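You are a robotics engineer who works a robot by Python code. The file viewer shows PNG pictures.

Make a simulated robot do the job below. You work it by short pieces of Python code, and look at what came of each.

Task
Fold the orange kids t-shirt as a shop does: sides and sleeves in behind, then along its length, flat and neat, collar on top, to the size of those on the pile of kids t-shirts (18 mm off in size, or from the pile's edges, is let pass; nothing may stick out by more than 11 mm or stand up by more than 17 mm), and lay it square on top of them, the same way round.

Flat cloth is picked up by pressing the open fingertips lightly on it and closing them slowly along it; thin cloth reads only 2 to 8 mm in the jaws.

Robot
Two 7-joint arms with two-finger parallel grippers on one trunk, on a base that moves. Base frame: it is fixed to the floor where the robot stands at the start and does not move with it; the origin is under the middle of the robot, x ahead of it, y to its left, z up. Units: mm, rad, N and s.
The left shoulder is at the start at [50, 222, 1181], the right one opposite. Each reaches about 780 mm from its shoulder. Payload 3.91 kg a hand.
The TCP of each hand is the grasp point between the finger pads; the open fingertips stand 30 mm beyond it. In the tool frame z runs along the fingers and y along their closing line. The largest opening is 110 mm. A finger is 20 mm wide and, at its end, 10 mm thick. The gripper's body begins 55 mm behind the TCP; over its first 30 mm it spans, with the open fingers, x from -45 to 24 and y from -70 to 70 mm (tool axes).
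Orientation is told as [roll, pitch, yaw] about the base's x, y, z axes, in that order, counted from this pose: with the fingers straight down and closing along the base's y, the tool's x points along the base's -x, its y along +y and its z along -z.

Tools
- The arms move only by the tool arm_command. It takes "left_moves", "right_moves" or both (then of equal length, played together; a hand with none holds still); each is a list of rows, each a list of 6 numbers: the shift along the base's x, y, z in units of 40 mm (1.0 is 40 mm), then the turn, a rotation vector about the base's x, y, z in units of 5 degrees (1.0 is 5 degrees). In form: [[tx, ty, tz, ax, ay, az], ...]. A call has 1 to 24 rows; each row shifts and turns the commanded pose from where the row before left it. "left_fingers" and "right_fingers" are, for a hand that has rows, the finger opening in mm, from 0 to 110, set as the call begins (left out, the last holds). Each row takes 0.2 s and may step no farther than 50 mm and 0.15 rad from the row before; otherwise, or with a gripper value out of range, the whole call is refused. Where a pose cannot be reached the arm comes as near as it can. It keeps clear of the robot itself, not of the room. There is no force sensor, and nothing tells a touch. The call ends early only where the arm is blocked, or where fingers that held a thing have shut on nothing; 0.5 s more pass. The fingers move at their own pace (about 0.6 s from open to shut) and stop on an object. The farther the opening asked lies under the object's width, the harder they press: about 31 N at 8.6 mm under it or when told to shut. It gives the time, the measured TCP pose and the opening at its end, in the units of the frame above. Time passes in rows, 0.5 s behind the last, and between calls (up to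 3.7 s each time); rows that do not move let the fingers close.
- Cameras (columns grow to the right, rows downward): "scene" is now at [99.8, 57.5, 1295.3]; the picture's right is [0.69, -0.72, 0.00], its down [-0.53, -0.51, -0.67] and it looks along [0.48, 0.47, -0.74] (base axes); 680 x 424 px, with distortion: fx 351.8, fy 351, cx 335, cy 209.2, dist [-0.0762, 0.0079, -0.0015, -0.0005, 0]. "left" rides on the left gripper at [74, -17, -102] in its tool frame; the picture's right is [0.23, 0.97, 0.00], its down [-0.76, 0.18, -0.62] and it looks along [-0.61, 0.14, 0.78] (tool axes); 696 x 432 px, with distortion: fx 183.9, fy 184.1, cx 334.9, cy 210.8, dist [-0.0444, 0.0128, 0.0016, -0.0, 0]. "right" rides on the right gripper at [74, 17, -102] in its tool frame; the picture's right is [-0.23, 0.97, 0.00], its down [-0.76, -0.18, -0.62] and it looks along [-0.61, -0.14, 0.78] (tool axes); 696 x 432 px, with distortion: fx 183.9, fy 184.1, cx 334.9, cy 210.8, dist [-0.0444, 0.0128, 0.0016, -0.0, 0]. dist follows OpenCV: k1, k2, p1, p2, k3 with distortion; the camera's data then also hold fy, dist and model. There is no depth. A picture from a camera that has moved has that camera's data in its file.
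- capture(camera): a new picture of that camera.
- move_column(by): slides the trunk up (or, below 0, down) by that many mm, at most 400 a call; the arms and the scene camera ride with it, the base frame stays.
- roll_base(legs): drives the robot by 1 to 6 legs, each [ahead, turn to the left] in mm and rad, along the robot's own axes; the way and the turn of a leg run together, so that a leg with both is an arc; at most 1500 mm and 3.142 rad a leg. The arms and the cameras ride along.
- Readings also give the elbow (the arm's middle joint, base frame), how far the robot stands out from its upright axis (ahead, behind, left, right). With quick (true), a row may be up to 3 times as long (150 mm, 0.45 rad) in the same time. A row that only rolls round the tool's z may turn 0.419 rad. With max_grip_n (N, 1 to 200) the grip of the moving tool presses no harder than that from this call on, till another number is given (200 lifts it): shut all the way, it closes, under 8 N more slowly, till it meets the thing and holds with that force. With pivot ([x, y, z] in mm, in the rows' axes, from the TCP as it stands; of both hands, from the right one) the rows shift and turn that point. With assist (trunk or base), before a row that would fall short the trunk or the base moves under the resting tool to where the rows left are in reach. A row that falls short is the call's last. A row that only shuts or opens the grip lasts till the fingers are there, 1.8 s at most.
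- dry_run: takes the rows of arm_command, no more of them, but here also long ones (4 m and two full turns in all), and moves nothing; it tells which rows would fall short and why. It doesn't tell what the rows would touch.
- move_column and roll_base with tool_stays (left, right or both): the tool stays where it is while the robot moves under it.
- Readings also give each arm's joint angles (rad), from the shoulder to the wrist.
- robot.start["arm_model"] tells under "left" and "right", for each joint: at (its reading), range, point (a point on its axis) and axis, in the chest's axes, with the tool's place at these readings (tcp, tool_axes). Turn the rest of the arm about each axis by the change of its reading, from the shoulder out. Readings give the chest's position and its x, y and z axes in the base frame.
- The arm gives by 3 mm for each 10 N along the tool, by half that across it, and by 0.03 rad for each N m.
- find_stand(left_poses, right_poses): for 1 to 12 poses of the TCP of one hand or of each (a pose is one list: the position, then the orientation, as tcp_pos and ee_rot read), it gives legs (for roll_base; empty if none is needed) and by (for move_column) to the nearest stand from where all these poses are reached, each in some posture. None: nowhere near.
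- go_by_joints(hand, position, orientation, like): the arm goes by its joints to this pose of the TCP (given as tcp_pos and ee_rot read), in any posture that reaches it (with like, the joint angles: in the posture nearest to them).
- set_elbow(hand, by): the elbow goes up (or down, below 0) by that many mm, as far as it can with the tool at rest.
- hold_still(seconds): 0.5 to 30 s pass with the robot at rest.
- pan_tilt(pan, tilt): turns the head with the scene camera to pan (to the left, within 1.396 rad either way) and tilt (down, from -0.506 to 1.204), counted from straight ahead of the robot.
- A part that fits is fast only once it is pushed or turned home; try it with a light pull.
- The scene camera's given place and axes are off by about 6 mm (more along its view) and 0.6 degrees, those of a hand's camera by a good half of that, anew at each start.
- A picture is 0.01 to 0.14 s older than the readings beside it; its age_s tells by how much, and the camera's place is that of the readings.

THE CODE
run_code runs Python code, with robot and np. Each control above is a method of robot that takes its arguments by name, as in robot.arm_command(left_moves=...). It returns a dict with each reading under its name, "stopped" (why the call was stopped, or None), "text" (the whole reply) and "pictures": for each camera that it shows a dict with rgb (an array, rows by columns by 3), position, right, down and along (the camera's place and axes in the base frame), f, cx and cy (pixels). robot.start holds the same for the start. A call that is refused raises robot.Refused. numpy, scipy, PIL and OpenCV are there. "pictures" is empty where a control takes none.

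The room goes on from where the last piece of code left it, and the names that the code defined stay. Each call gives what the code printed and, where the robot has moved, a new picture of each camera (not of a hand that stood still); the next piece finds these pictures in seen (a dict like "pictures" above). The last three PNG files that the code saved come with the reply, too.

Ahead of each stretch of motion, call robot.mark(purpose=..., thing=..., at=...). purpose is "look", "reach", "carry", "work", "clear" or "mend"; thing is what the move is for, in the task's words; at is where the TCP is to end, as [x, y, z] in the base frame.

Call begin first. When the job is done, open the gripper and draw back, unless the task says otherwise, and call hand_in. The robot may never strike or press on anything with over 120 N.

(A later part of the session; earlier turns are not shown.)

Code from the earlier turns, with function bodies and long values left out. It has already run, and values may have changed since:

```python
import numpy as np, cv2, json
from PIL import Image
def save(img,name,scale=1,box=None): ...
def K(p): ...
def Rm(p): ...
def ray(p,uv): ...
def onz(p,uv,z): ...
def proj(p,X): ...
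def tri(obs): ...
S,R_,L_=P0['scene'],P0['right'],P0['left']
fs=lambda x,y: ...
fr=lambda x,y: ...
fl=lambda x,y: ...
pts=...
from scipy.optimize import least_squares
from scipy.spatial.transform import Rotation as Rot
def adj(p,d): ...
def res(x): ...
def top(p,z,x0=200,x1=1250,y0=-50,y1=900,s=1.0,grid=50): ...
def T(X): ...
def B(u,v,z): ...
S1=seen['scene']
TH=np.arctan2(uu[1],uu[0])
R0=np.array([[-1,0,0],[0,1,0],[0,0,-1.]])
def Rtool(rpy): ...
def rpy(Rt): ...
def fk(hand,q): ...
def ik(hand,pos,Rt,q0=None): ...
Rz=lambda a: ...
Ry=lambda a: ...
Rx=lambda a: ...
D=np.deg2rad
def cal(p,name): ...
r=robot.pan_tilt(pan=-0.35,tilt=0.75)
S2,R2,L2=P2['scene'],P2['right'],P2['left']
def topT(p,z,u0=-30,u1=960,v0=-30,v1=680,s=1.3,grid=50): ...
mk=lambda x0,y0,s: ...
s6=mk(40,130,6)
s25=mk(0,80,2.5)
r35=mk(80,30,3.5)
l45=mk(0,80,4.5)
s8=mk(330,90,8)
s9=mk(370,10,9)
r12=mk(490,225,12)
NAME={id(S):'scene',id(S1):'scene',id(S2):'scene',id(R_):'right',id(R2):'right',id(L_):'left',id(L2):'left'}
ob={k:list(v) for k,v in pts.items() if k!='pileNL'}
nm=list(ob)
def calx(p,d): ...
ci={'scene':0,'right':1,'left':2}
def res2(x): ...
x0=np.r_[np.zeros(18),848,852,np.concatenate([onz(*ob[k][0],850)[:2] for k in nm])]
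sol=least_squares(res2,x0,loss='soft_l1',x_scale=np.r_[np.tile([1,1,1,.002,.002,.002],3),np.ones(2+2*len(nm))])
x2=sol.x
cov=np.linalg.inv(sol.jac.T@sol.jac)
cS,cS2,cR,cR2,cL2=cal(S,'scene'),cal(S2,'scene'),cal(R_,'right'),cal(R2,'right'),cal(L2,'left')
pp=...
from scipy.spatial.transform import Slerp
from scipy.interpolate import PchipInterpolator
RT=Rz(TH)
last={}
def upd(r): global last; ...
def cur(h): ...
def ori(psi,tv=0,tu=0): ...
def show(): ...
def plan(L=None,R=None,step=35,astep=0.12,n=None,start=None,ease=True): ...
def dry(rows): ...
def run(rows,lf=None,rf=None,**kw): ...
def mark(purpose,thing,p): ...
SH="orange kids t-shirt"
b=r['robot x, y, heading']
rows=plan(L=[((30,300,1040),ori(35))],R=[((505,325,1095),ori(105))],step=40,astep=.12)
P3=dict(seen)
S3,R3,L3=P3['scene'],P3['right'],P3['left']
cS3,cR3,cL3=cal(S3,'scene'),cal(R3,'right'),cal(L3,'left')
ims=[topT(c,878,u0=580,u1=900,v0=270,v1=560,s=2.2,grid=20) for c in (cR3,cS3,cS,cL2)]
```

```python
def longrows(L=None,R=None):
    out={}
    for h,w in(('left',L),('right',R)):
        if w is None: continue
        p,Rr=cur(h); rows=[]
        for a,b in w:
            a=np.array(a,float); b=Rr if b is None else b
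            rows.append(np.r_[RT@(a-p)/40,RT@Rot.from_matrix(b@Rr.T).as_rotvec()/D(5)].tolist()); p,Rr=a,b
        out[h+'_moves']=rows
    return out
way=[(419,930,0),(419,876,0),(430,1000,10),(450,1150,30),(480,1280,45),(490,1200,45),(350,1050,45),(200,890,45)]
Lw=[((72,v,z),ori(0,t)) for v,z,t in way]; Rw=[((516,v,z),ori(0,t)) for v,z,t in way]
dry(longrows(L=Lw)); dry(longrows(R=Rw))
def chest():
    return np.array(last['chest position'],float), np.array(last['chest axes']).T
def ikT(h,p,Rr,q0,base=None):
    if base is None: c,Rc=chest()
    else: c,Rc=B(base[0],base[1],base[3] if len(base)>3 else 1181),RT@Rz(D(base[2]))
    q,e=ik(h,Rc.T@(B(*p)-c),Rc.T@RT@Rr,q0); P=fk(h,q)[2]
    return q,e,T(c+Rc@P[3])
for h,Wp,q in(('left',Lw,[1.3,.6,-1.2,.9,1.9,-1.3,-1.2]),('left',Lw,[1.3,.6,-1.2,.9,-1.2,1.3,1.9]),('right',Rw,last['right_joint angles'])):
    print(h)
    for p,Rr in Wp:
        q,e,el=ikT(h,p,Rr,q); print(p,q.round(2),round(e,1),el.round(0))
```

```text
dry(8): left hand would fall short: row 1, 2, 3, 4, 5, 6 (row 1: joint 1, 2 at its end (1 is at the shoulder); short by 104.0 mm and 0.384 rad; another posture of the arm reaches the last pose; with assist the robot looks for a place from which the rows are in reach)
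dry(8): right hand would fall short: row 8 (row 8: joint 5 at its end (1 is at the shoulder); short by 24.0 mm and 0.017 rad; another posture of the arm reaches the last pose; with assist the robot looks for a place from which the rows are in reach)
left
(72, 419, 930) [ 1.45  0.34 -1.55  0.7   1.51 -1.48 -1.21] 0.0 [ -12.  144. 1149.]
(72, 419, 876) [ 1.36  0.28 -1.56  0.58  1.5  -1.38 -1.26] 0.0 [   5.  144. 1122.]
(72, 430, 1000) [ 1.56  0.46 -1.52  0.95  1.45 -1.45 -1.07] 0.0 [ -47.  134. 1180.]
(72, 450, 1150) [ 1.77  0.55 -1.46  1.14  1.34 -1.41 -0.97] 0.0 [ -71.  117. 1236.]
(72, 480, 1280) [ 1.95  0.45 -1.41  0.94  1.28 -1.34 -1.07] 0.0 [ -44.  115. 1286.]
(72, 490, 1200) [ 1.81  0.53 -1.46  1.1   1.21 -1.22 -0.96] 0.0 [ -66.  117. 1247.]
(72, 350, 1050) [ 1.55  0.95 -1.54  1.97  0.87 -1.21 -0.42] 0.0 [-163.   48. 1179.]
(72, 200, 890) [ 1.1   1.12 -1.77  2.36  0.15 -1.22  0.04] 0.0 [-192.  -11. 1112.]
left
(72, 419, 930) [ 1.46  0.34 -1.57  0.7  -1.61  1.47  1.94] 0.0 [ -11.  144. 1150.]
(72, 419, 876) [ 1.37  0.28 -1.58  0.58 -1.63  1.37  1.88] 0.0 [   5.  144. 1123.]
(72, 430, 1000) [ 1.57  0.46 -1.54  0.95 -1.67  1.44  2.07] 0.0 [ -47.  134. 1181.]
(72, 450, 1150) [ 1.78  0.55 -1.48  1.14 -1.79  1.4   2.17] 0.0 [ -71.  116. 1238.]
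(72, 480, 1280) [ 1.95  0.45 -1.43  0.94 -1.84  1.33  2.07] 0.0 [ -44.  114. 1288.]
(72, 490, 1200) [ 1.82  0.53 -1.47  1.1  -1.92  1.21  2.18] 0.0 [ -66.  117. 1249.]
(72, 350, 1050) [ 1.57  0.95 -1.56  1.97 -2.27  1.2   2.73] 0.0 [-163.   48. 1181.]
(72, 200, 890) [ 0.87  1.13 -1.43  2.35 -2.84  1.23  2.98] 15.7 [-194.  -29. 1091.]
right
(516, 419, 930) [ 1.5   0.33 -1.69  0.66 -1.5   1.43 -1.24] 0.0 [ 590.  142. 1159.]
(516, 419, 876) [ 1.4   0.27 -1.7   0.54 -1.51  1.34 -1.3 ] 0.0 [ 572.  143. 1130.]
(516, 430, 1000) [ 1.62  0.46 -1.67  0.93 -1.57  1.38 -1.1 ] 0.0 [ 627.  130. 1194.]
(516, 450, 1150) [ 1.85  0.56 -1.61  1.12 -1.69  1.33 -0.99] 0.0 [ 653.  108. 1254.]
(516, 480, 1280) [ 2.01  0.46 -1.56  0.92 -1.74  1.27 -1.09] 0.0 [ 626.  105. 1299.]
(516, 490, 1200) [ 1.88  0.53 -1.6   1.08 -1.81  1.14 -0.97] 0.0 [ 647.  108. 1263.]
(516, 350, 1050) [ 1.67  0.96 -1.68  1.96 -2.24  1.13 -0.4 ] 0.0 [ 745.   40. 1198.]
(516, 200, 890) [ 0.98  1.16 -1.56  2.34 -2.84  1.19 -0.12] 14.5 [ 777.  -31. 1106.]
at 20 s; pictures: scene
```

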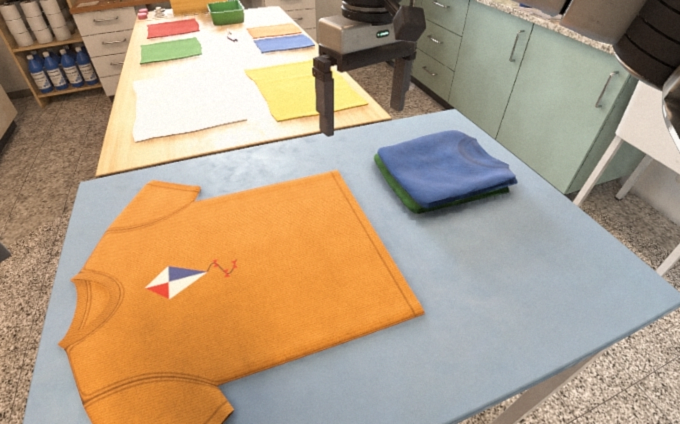

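```python
def gbj(h,p,Rr,q0):
    q,e,el=ikT(h,p,Rr,q0)
    return upd(robot.go_by_joints(hand=h,position=[float(a) for a in B(*p)],orientation=[float(a) for a in rpy(RT@Rr)],like=[float(a) for a in q]))
mark("reach",SH,(72,419,876))
gbj('left',(72,415,975),ori(0),[1.45,.34,-1.55,.7,1.51,-1.48,-1.21])
mark("reach",SH,(516,419,876))
gbj('right',(516,415,995),ori(180),[1.45,.34,-1.55,.7,1.51,-1.48,-1.21]); show()
```

```text
left [ 72.  415.1 974.8] z [ 0. -0. -1.] x [-1. -0. -0.] w 49.7 q [ 1.53  0.38 -1.55  0.78  1.54 -1.56 -1.17] el [ -23.  143. 1170.]
right [515.8 415.8 995.3] z [ 0. -0. -1.] x [ 1.  0. -0.] w 109.9 q [ 1.57  0.37 -1.53  0.74  1.54 -1.59 -1.21] el [ 601.  140. 1180.]
base [ 286.1 -187.7] 89.7 chest z 1180.5 t 31.0
at 31 s; pictures: scene, right, left
```

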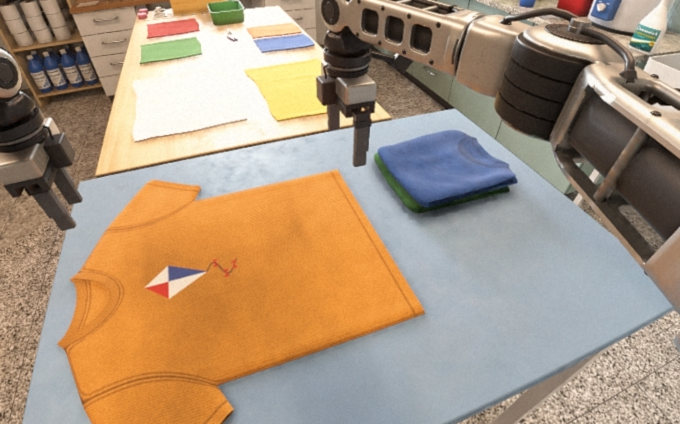

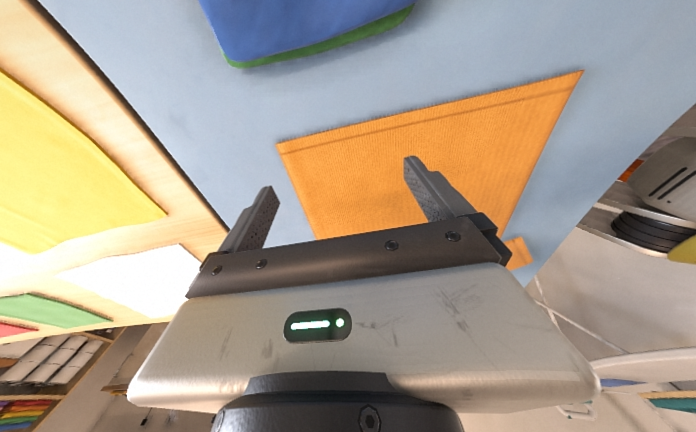

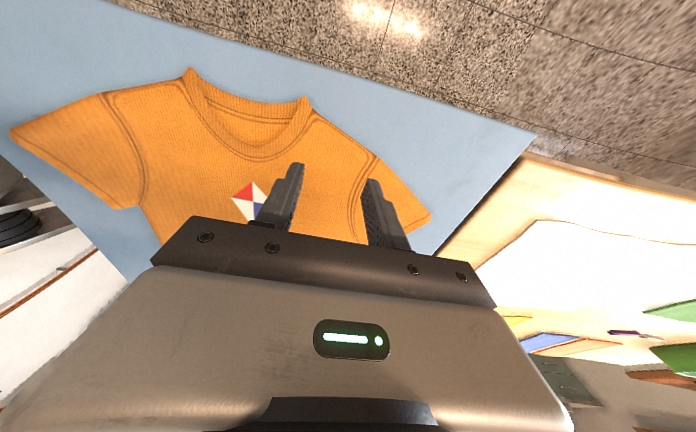

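```python
P4=dict(seen); S4,R4,L4=P4['scene'],P4['right'],P4['left']
save(L4['rgb'],'a.png',3,(0,40,560,260))
save(R4['rgb'],'b.png',4,(250,50,610,280))
save(R3['rgb'],'c.png',4,(300,60,660,230))
```

```text
at 31 s; pictures: a.png, b.png, c.png
```

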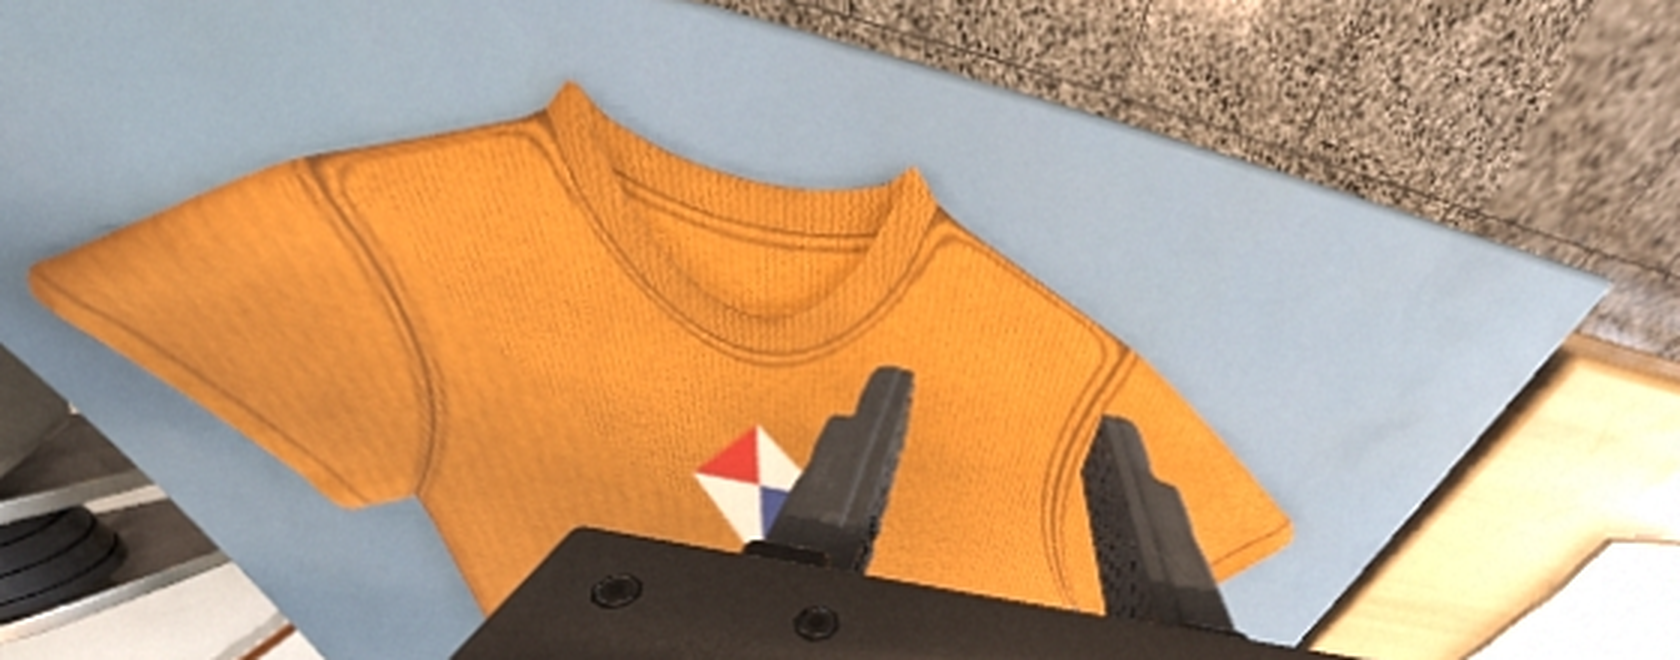

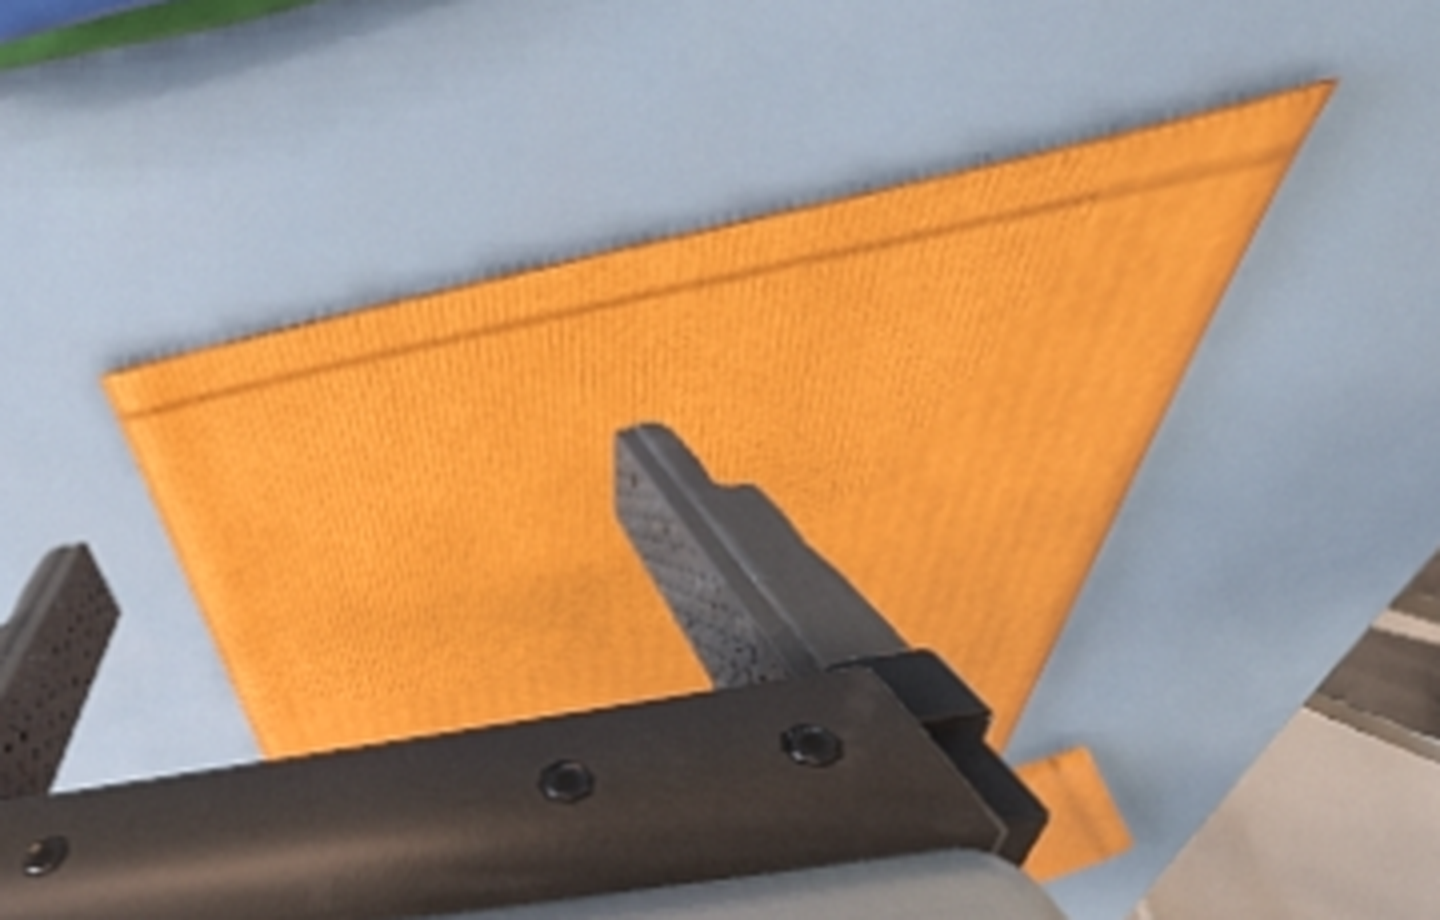

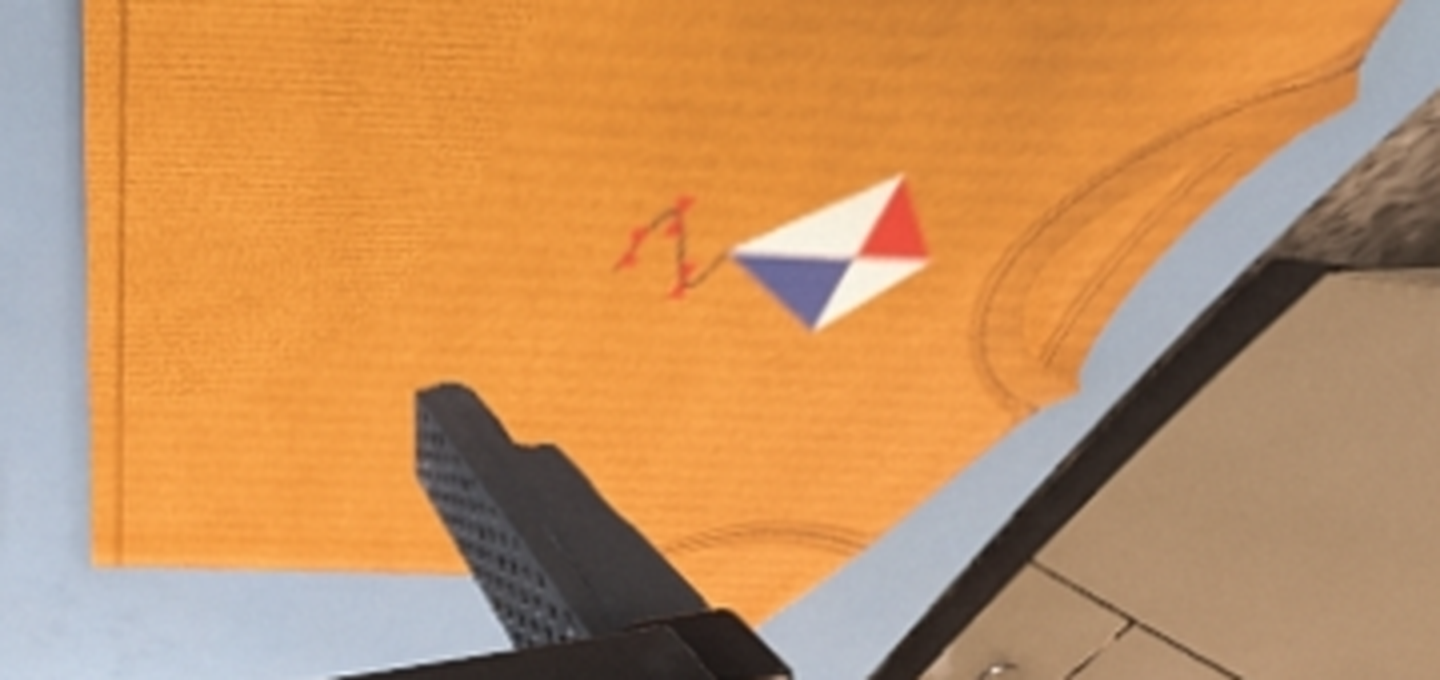

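```python
l3=mk(0,40,3); r4=mk(250,50,4); r3=mk(300,60,4)
NAME.update({id(L4):'left',id(R4):'right',id(R3):'right'})
ob['colR']+=[(L4,l3(569,79)),(R3,r3(1358,100))]; ob['colL']+=[(L4,l3(915,167)),(R3,r3(1080,394))]
ob['kiteC']+=[(L4,l3(759,485)),(R3,r3(855,258))]; ob['kiteTop']+=[(L4,l3(757,424)),(R3,r3(933,259))]
ob['kiteR']+=[(L4,l3(694,473)),(R3,r3(904,173))]; ob['kiteL']+=[(R3,r3(813,332))]; ob['kiteBot']+=[(R3,r3(728,254))]
ob['tabNL']+=[(L4,l3(1609,288))]; ob['slvR']+=[(L4,l3(25,280))]; ob['slvR2']+=[(L4,l3(347,508)),(R4,r4(1088,745))]; ob['slvL']+=[(L4,l3(1296,535))]
ob['hemL']+=[(R4,r4(101,376)),(R3,r3(91,567))]; ob['hemR']+=[(R4,r4(1338,78))]
allp=[S,S2,R_,R2,L_,L2,L4,R4,R3]
def res2(x):
    r=[]
    for i in range(3):
        sp,sa=((4,0.007) if i==0 else (2.2,0.004))
        r+=list(x[6*i:6*i+3]/sp)+list(x[6*i+3:6*i+6]/sa)
    cs={}
    n0=20+2*len(nm)
    for j,p in enumerate(allp):
        e=x[n0+6*j:n0+6*j+6]; r+=list(e[:3]/0.8)+list(e[3:]/0.002)
        cs[id(p)]=adj(calx(p,x[6*ci[NAME[id(p)]]:][:6]),e)
    for j,k in enumerate(nm):
        X=[x[20+2*j],x[21+2*j],x[18] if k.startswith('tab') else x[19]]
        for p,uv in ob[k]: r+=list((proj(cs[id(p)],X)[0]-uv)/(0.3 if k.startswith('kite') else 1.2 if k in('slvR','slvL') else 0.6))
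    return np.array(r)
x0=np.r_[x2,np.zeros(6*len(allp))]
sc=np.r_[np.tile([1,1,1,.002,.002,.002],3),np.ones(2+2*len(nm)),np.tile([1,1,1,.002,.002,.002],len(allp))]
sol=least_squares(res2,x0,loss='soft_l1',x_scale=sc)
x3=sol.x; print(x3[:18].reshape(3,6).round(4),x3[18:20]); print('rms',sol.fun[18:].std())
cov=np.linalg.inv(sol.jac.T@sol.jac);print('sd z',cov[18,18]**.5,cov[19,19]**.5)
for j,k in enumerate(nm): print(k,T(np.r_[x3[20+2*j:22+2*j],0]).round(1))
CORR={n:x3[6*i:6*i+6] for n,i in ci.items()}
Image.fromarray(topT(cal(L4,'left'),x3[19],u0=0,u1=200,v0=200,v1=520,s=3,grid=20)).save('a.png')
```

```text
[[-3.9010e-01 -3.0210e-01  6.1564e+00 -3.2000e-03 -6.2000e-03 -3.9000e-03]
 [-4.2590e-01  1.6320e-01 -2.3946e+00  1.4000e-03 -5.2000e-03  2.0000e-04]
 [-4.1590e-01  1.7320e+00  3.8275e+00  5.8000e-03 -1.5000e-03 -9.1000e-03]] [843.77952125 850.74265292]
rms 0.6664308547493144
sd z 2.5935921108684092 2.420160406771441
kiteC [184.5 315.2   0. ]
kiteTop [148.6 314.6   0. ]
kiteBot [244.1 315.2   0. ]
kiteL [184.6 348.1   0. ]
kiteR [184.9 281.6   0. ]
colL [ 29.7 372.1   0. ]
colR [ 30.1 256.8   0. ]
tabNR [ 2.5 -2.5  0. ]
tabNL [  1.7 654.5   0. ]
slvR [152.7  34.7   0. ]
slvL [149.9 594.6   0. ]
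slvL2 [252.2 537.8   0. ]
hemL [530.4 496.    0. ]
tabFL [937.9 658.7   0. ]
tabFR [ 9.374e+02 -4.000e-01  0.000e+00]
slvR2 [252.4  95.4   0. ]
hemR [530.  134.7   0. ]
at 31 s; pictures: a.png
```

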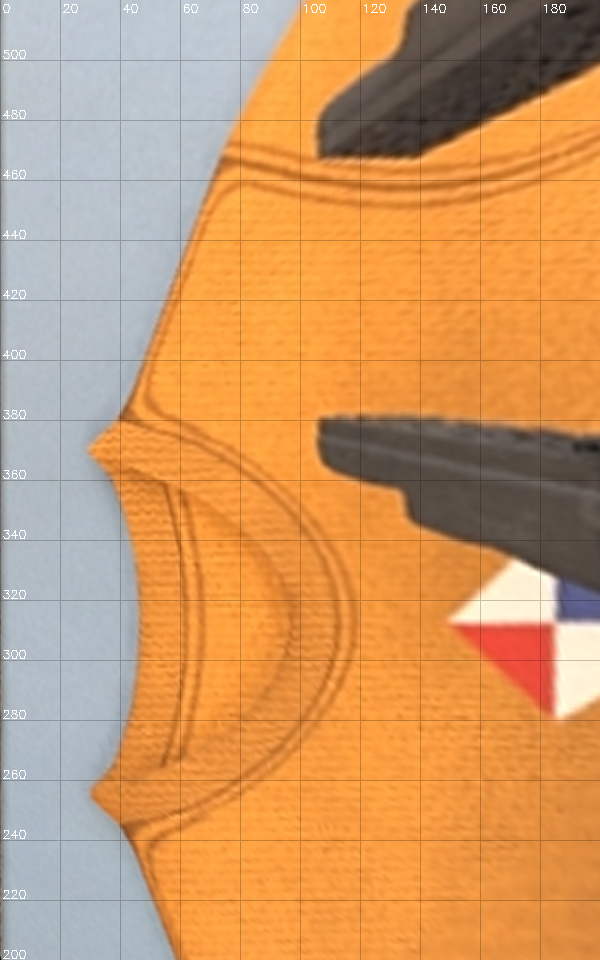

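```python
mark("reach",SH,(515,418,876))
rows=plan(L=[((76,418,900),ori(0)),((76,418,886),None)],R=[((515,418,905),ori(180)),((515,418,886),None)],step=25)
run(rows,lf=45,rf=45); show()
def nudge(dl=None,dr=None,n=2,**kw):
    rows={}
    for h,d in(('left',dl),('right',dr)):
        if d is not None: rows[h+'_moves']=[list(RT@np.array(d,float)/40/n)+[0,0,0]]*n
    return run(rows,**kw)
nudge((0,0,-9),(0,0,-9)); show()
```

```text
left [ 76.  418.  885.7] z [ 0. -0. -1.] x [-1. -0. -0.] w 44.6 q [ 1.38  0.3  -1.54  0.62  1.48 -1.41 -1.24] el [1.000e+00 1.440e+02 1.125e+03]
right [515.2 417.2 885.2] z [ 0.  0. -1.] x [ 1. -0.  0.] w 44.6 q [ 1.37  0.3  -1.52  0.61  1.47 -1.4  -1.26] el [ 582.  140. 1124.]
base [ 286.  -187.7] 89.7 chest z 1180.5 t 32.5
left [ 75.9 418.  882.1] z [ 0.  0. -1.] x [-1. -0. -0.] w 44.4 q [ 1.37  0.28 -1.53  0.6   1.48 -1.4  -1.25] el [   4.  144. 1123.]
right [515.1 417.1 883. ] z [ 0.  0. -1.] x [ 1. -0.  0.] w 44.6 q [ 1.36  0.29 -1.52  0.59  1.47 -1.4  -1.27] el [ 578.  141. 1122.]
base [ 286.1 -187.8] 89.7 chest z 1180.9 t 33.1
at 33 s; pictures: scene, right, left
```

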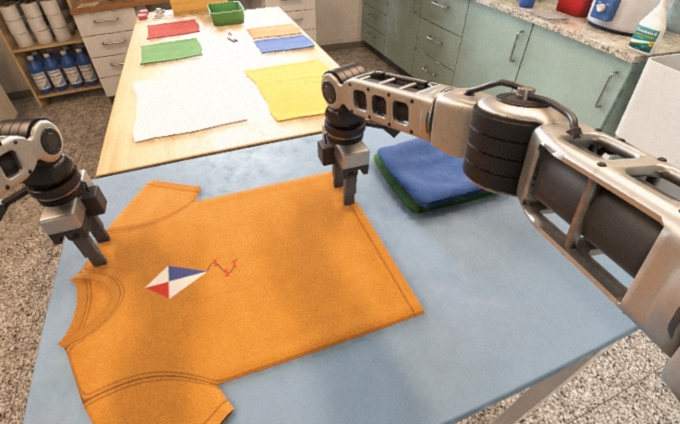

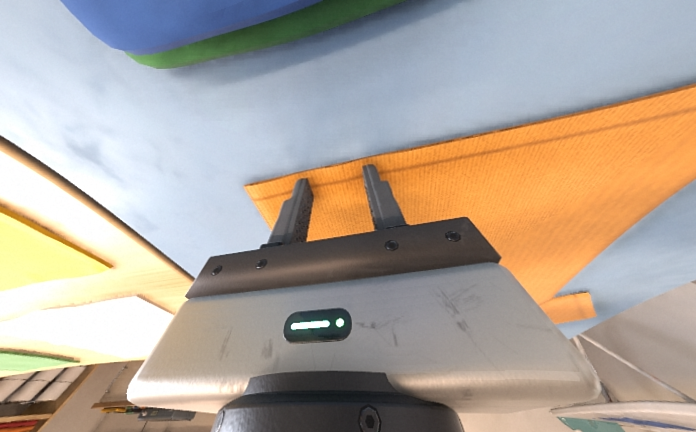

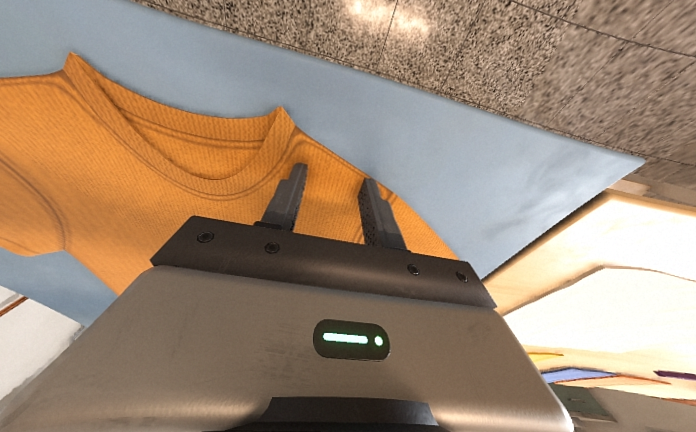

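```python
mark("work",SH,(515,418,882))
nudge((0,0,3),(0,0,3.5),n=1); show()
Z0=[[0,0,0,0,0,0]]
for w in (30,15,0):
    upd(robot.arm_command(left_moves=Z0,right_moves=Z0,left_fingers=w,right_fingers=w,max_grip_n=30))
    print(last['left_grip_width'],last['right_grip_width'],cur('left')[0].round(1),cur('right')[0].round(1))
```

```text
left [ 75.9 417.9 882.3] z [ 0. -0. -1.] x [-1. -0. -0.] w 44.4 q [ 1.37  0.29 -1.53  0.6   1.48 -1.4  -1.24] el [   4.  144. 1123.]
right [515.1 417.1 883.2] z [ 0.  0. -1.] x [ 1. -0.  0.] w 44.6 q [ 1.38  0.29 -1.59  0.59  1.52 -1.38 -1.26] el [ 579.  141. 1127.]
base [ 286.  -187.7] 89.7 chest z 1180.8 t 33.7
29.9 29.0 [ 76.  417.8 882.4] [514.6 417.3 883.3]
15.0 15.2 [ 76.  417.7 882.4] [514.7 417.6 883.3]
4.4 4.1 [ 76.  418.  882.5] [514.8 417.6 883.4]
at 41 s; pictures: scene, right, left
```

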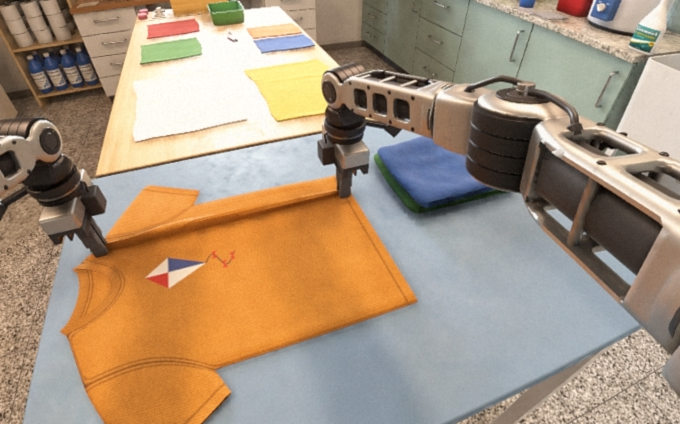

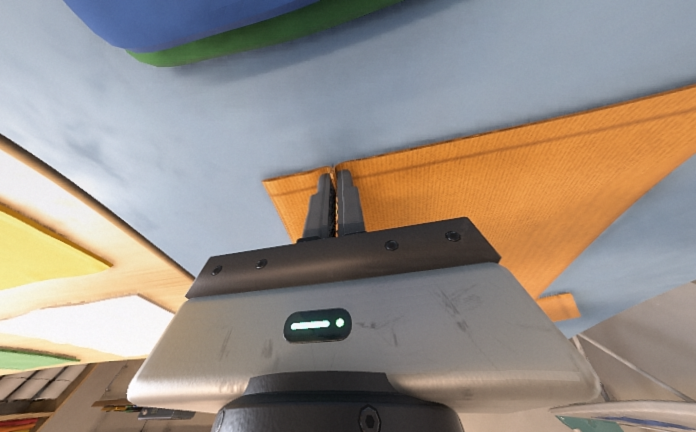

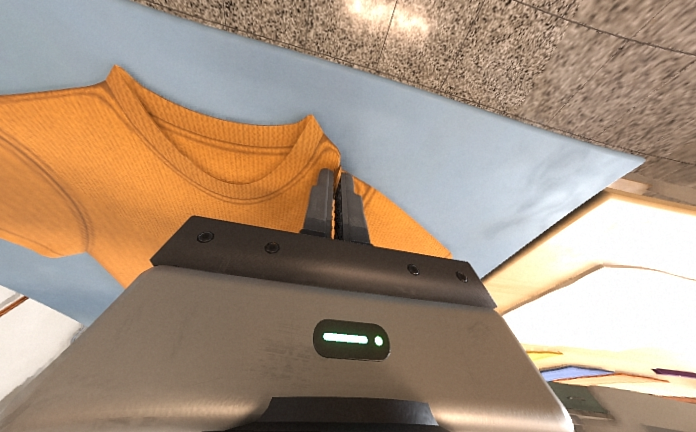

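```python
CMD={'left':(np.array([76,418,880.]),ori(0)),'right':(np.array([515,417.3,880.]),ori(180))}
def sync():
    for h in('left','right'): CMD[h]=cur(h)
def go(L=None,R=None,lf=None,rf=None,check=True,kw={},**a):
    rows=plan(L=L,R=R,start=CMD,**a)
    if check and not dry(rows): return False
    r=run(rows,lf=lf,rf=rf,**kw)
    for h,w in(('left',L),('right',R)):
        if w is not None:
            Rr=CMD[h][1]
            for _,b in w: Rr=Rr if b is None else b
            CMD[h]=(np.array(w[-1][0],float),Rr)
    if r.get('stopped') or 'short' in r['text']: sync(); return False
    return True
def both(way,ul=76,ur=515): return dict(L=[((ul,v,z),ori(0,t)) for v,z,t in way],R=[((ur,v,z),ori(180,t)) for v,z,t in way])
mark("work",SH,(515,480,1265))
go(**both([(418,960,3),(425,1080,20),(455,1190,36),(480,1265,45)]),step=26); show()
```

```text
dry(18): every row is in reach
left [  76.2  480.5 1265.2] z [ 0.    0.71 -0.7 ] x [-1.  0.  0.] w 4.4 q [ 1.92  0.47 -1.42  1.    1.26 -1.32 -1.04] el [ -49.  116. 1278.]
right [ 515.   480.3 1266.1] z [ 0.    0.71 -0.7 ] x [ 1. -0.  0.] w 3.9 q [ 1.92  0.48 -1.41  0.97  1.27 -1.31 -1.06] el [ 631.  111. 1277.]
base [ 286.1 -187.7] 89.7 chest z 1180.7 t 44.6
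at 45 s; pictures: scene, right, left
```

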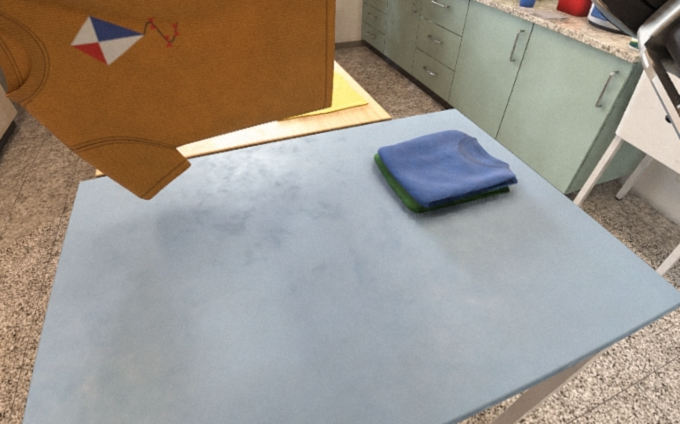

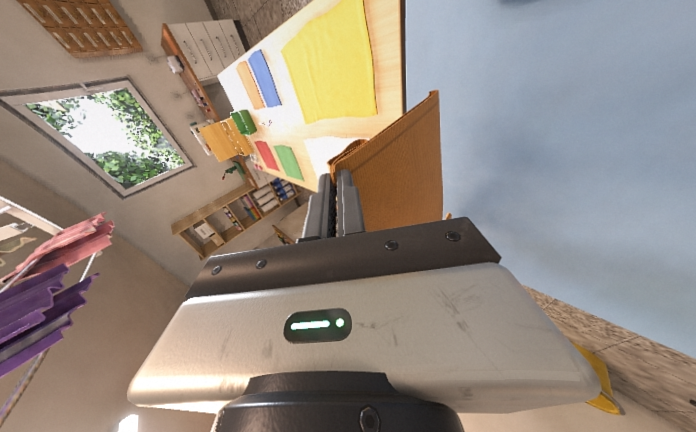

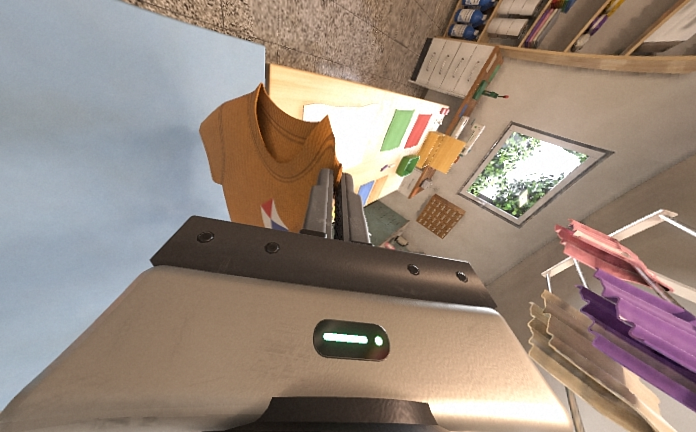

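```python
P5=dict(seen); c5={k:cal(v,k) for k,v in P5.items()}
for nmx,o in {'tip':[(c5['scene'],(148,199)),(c5['left'],(200,128))],'slv2':[(c5['scene'],(190,165)),(c5['left'],(214,182))],'hem':[(c5['scene'],(332,105)),(c5['right'],(438,90))]}.items():
    X,e=tri(o); print(nmx,T(X).round(0),e)
X,e=tri([(c5['right'],(100,215)),(c5['left'],(557,228))]); print('rack cloth',T(X).round(0),e)
save(P5['left']['rgb'],'a.png',5,(180,60,400,260)); save(P5['right']['rgb'],'b.png',5,(280,70,480,260))
```

```text
tip [159. 499. 877.] [0.7, 0.7]
slv2 [251. 492. 935.] [0.1, 0.1]
hem [530. 528. 983.] [1.3, 1.3]
rack cloth [ 334. 1680. 1726.] [3.2, 3.2]
at 45 s; pictures: a.png, b.png
```

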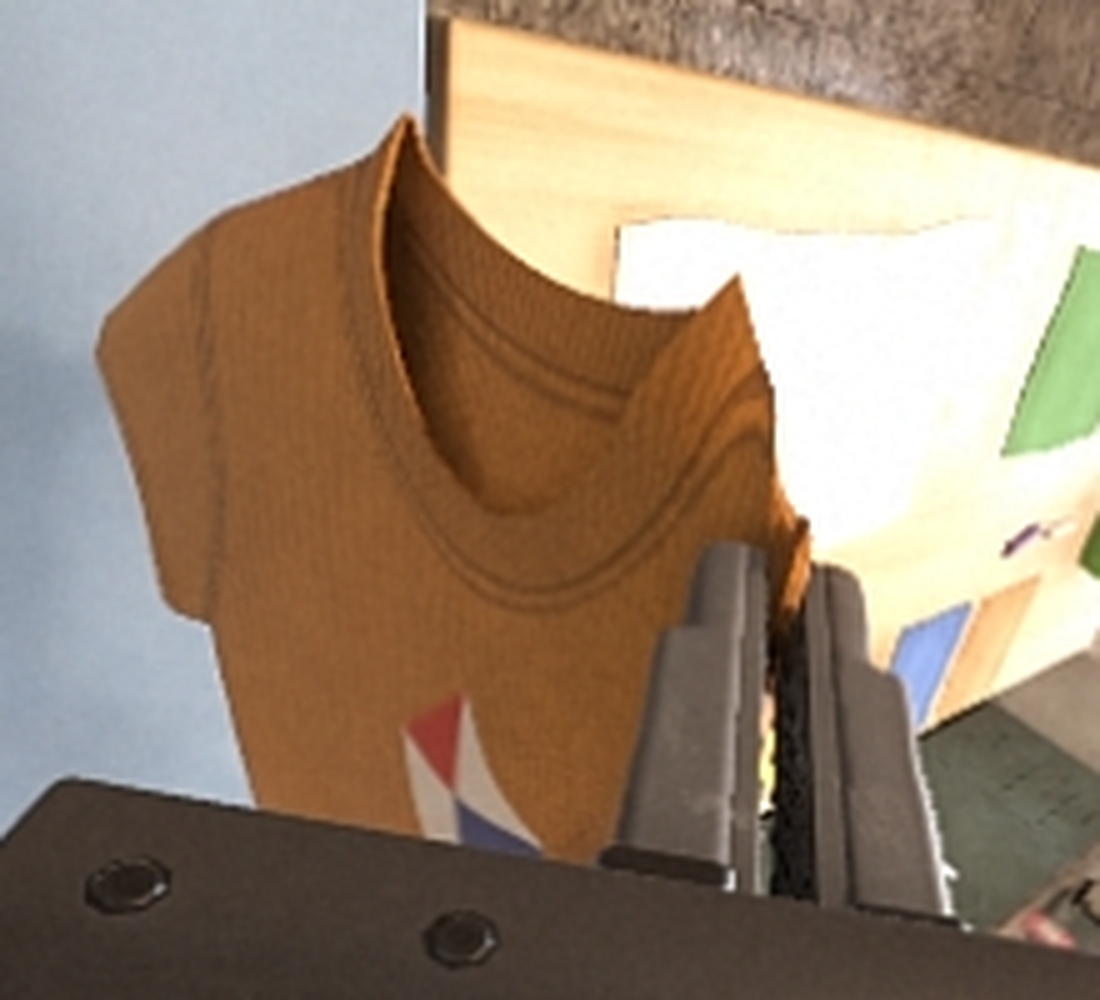

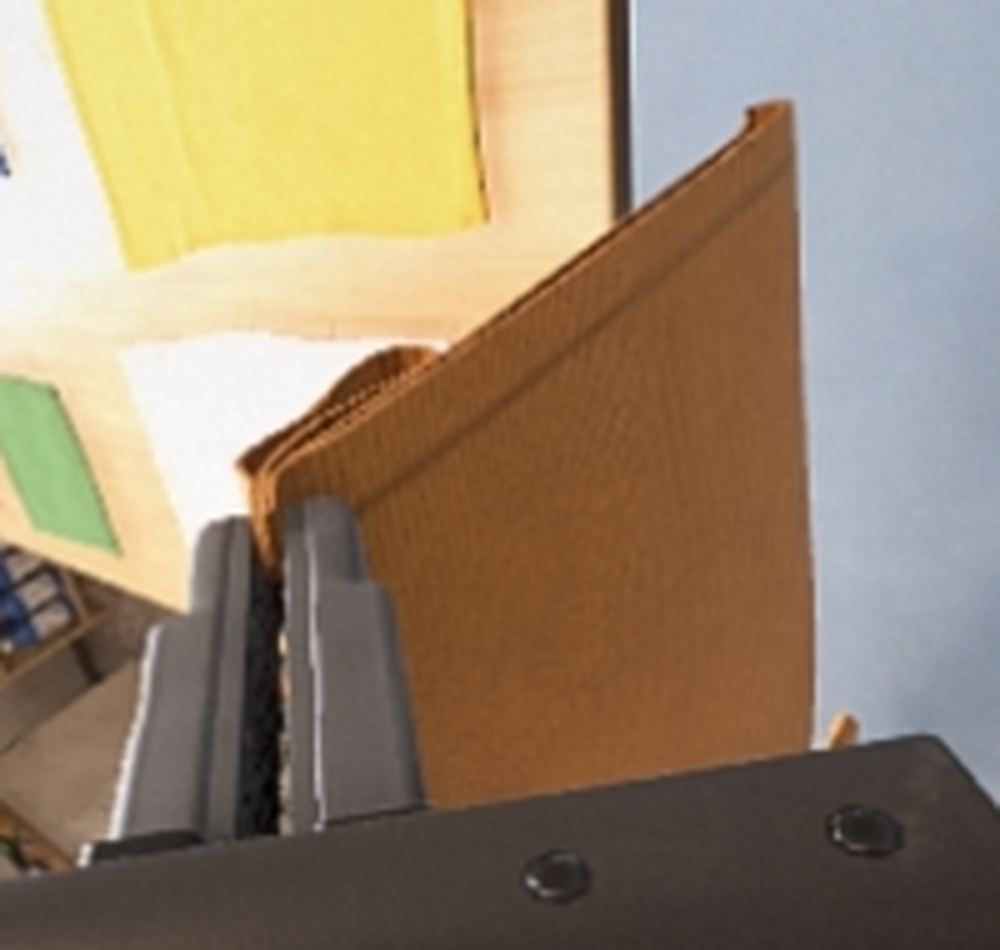

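```python
mark("work",SH,(515,58,886))
go(**both([(452,1240,45),(360,1179,45),(250,1094,45)]),step=22); show()
```

```text
dry(16): every row is in reach
left [  76.   250.1 1094. ] z [ 0.    0.71 -0.7 ] x [-1.  0.  0.] w 4.4 q [ 1.73  1.12 -1.54  2.36  0.98 -1.4  -0.28] el [-191.    7. 1204.]
right [ 514.6  250.1 1094.2] z [ 0.    0.71 -0.7 ] x [ 1.   -0.01  0.  ] w 3.9 q [ 1.72  1.14 -1.54  2.35  0.99 -1.37 -0.31] el [ 775.   -6. 1202.]
base [ 286.1 -187.7] 89.7 chest z 1180.8 t 48.3
at 48 s; pictures: scene, right, left
```

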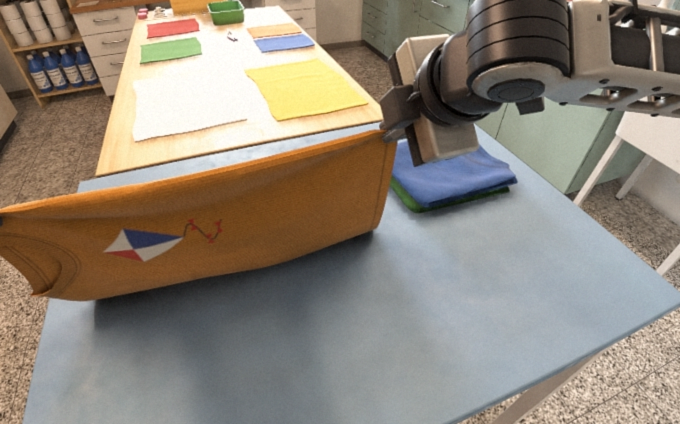

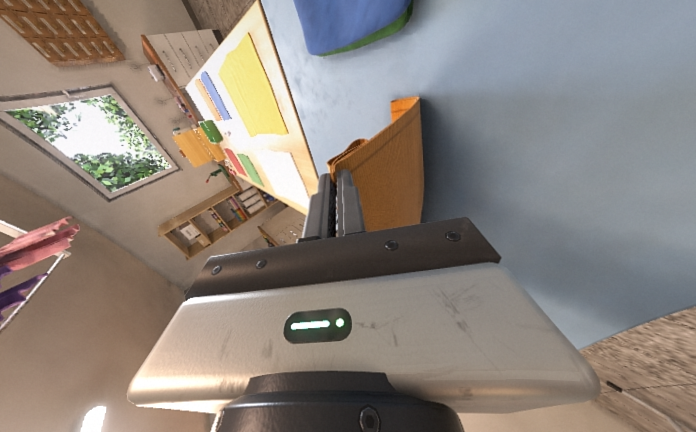

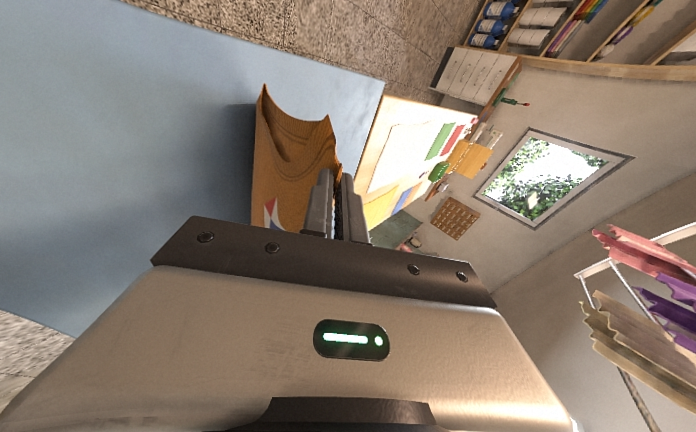

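```python
c={k:cal(v,k) for k,v in seen.items()}
print(T(onz(c['right'],(391,101),852)).round(0),T(onz(c['right'],(419,97),856)).round(0))
for uv in [(378,230),(250,268),(95,300)]: print(T(onz(c['scene'],uv,865)).round(0))
save(seen['right']['rgb'],'a.png',6,(300,70,460,240))
```

```text
[526. 357. 852.] [529. 307. 856.]
[529. 293. 865.]
[310. 288. 865.]
[ 83. 305. 865.]
at 48 s; pictures: a.png
```

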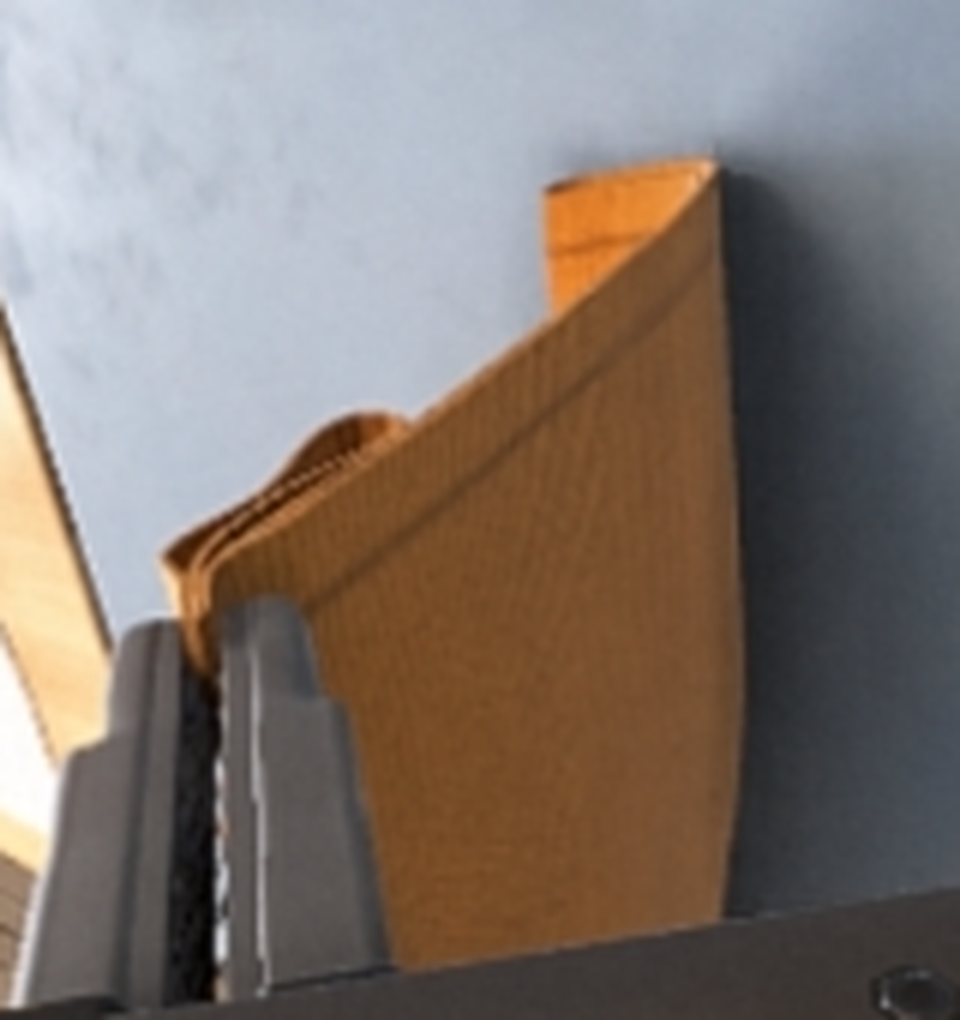

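```python
upd(robot.roll_base(legs=[[-150,0]],tool_stays='both')); sync(); show()
go(**both([(135,980,45),(76,912,45),(50,886,45)]),step=20); show()
```

```text
left [  75.6  250.  1094.5] z [ 0.    0.71 -0.7 ] x [-1.  0.  0.] w 4.4 q [ 1.68  0.83 -1.56  1.73  1.01 -1.18 -0.56] el [-139.  -76. 1204.]
right [ 514.4  250.3 1094.7] z [ 0.    0.71 -0.7 ] x [ 1. -0.  0.] w 3.9 q [ 1.68  0.85 -1.56  1.72  1.02 -1.16 -0.58] el [ 721.  -84. 1204.]
base [ 287.4 -341.7] 89.6 chest z 1181.1 t 52.8
dry(18): every row is in reach
left [ 75.8  50.1 885.5] z [-0.    0.71 -0.71] x [-1.  0.  0.] w 4.4 q [ 1.15  1.09 -1.84  2.35  0.14 -1.23  0.08] el [-188. -152. 1114.]
right [515.2  50.1 885.4] z [-0.    0.71 -0.71] x [ 1. -0. -0.] w 3.9 q [ 1.15  1.14 -1.83  2.34  0.14 -1.18  0.06] el [ 773. -168. 1119.]
base [ 287.4 -341.7] 89.6 chest z 1181.5 t 57.0
at 57 s; pictures: scene, right, left
```

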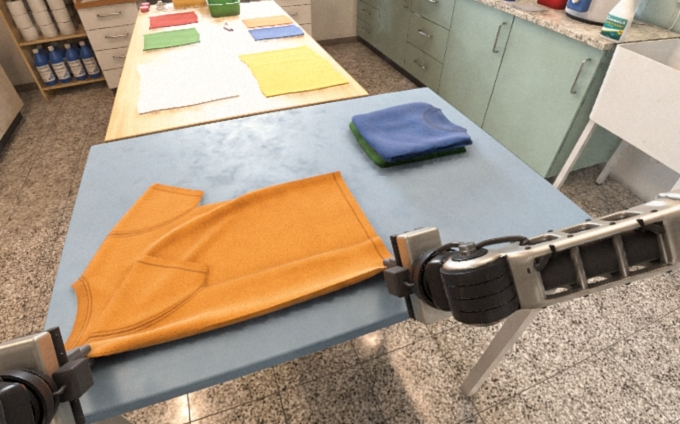

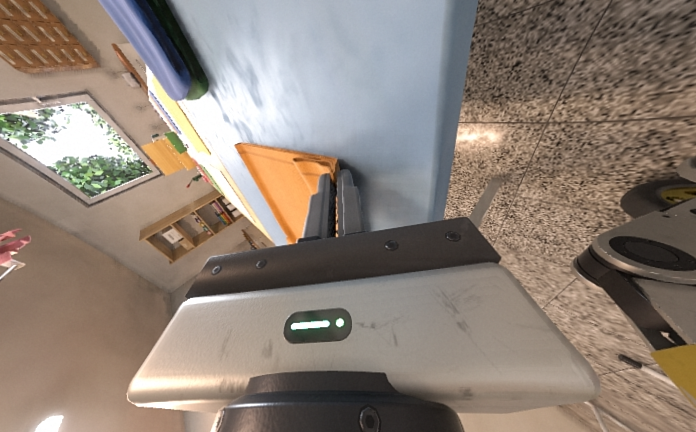

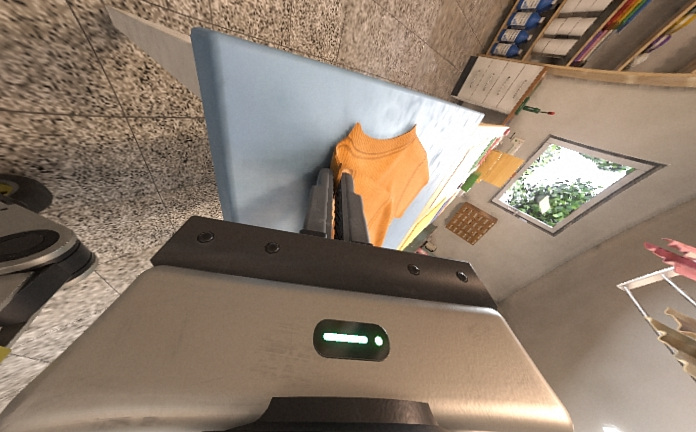

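```python
P6=dict(seen); c={k:cal(v,k) for k,v in seen.items()}
X,e=tri([(c['right'],(574,265)),(c['left'],(96,257))]); print('knee',T(X).round(0),e)
save(seen['scene']['rgb'],'a.png',4,(50,150,420,380))
Image.fromarray(topT(c['scene'],856,u0=0,u1=600,v0=0,v1=460,s=2.2,grid=20)).save('b.png')
a=Image.fromarray(seen['left']['rgb']).crop((300,100,460,260)).resize((800,800),Image.LANCZOS)
b=Image.fromarray(seen['right']['rgb']).crop((220,110,380,270)).resize((800,800),Image.LANCZOS)
Image.fromarray(np.hstack([np.array(a),np.array(b)])).save('c.png')
```

```text
knee [ 289. -128.  630.] [2.7, 2.7]
at 57 s; pictures: a.png, b.png, c.png
```

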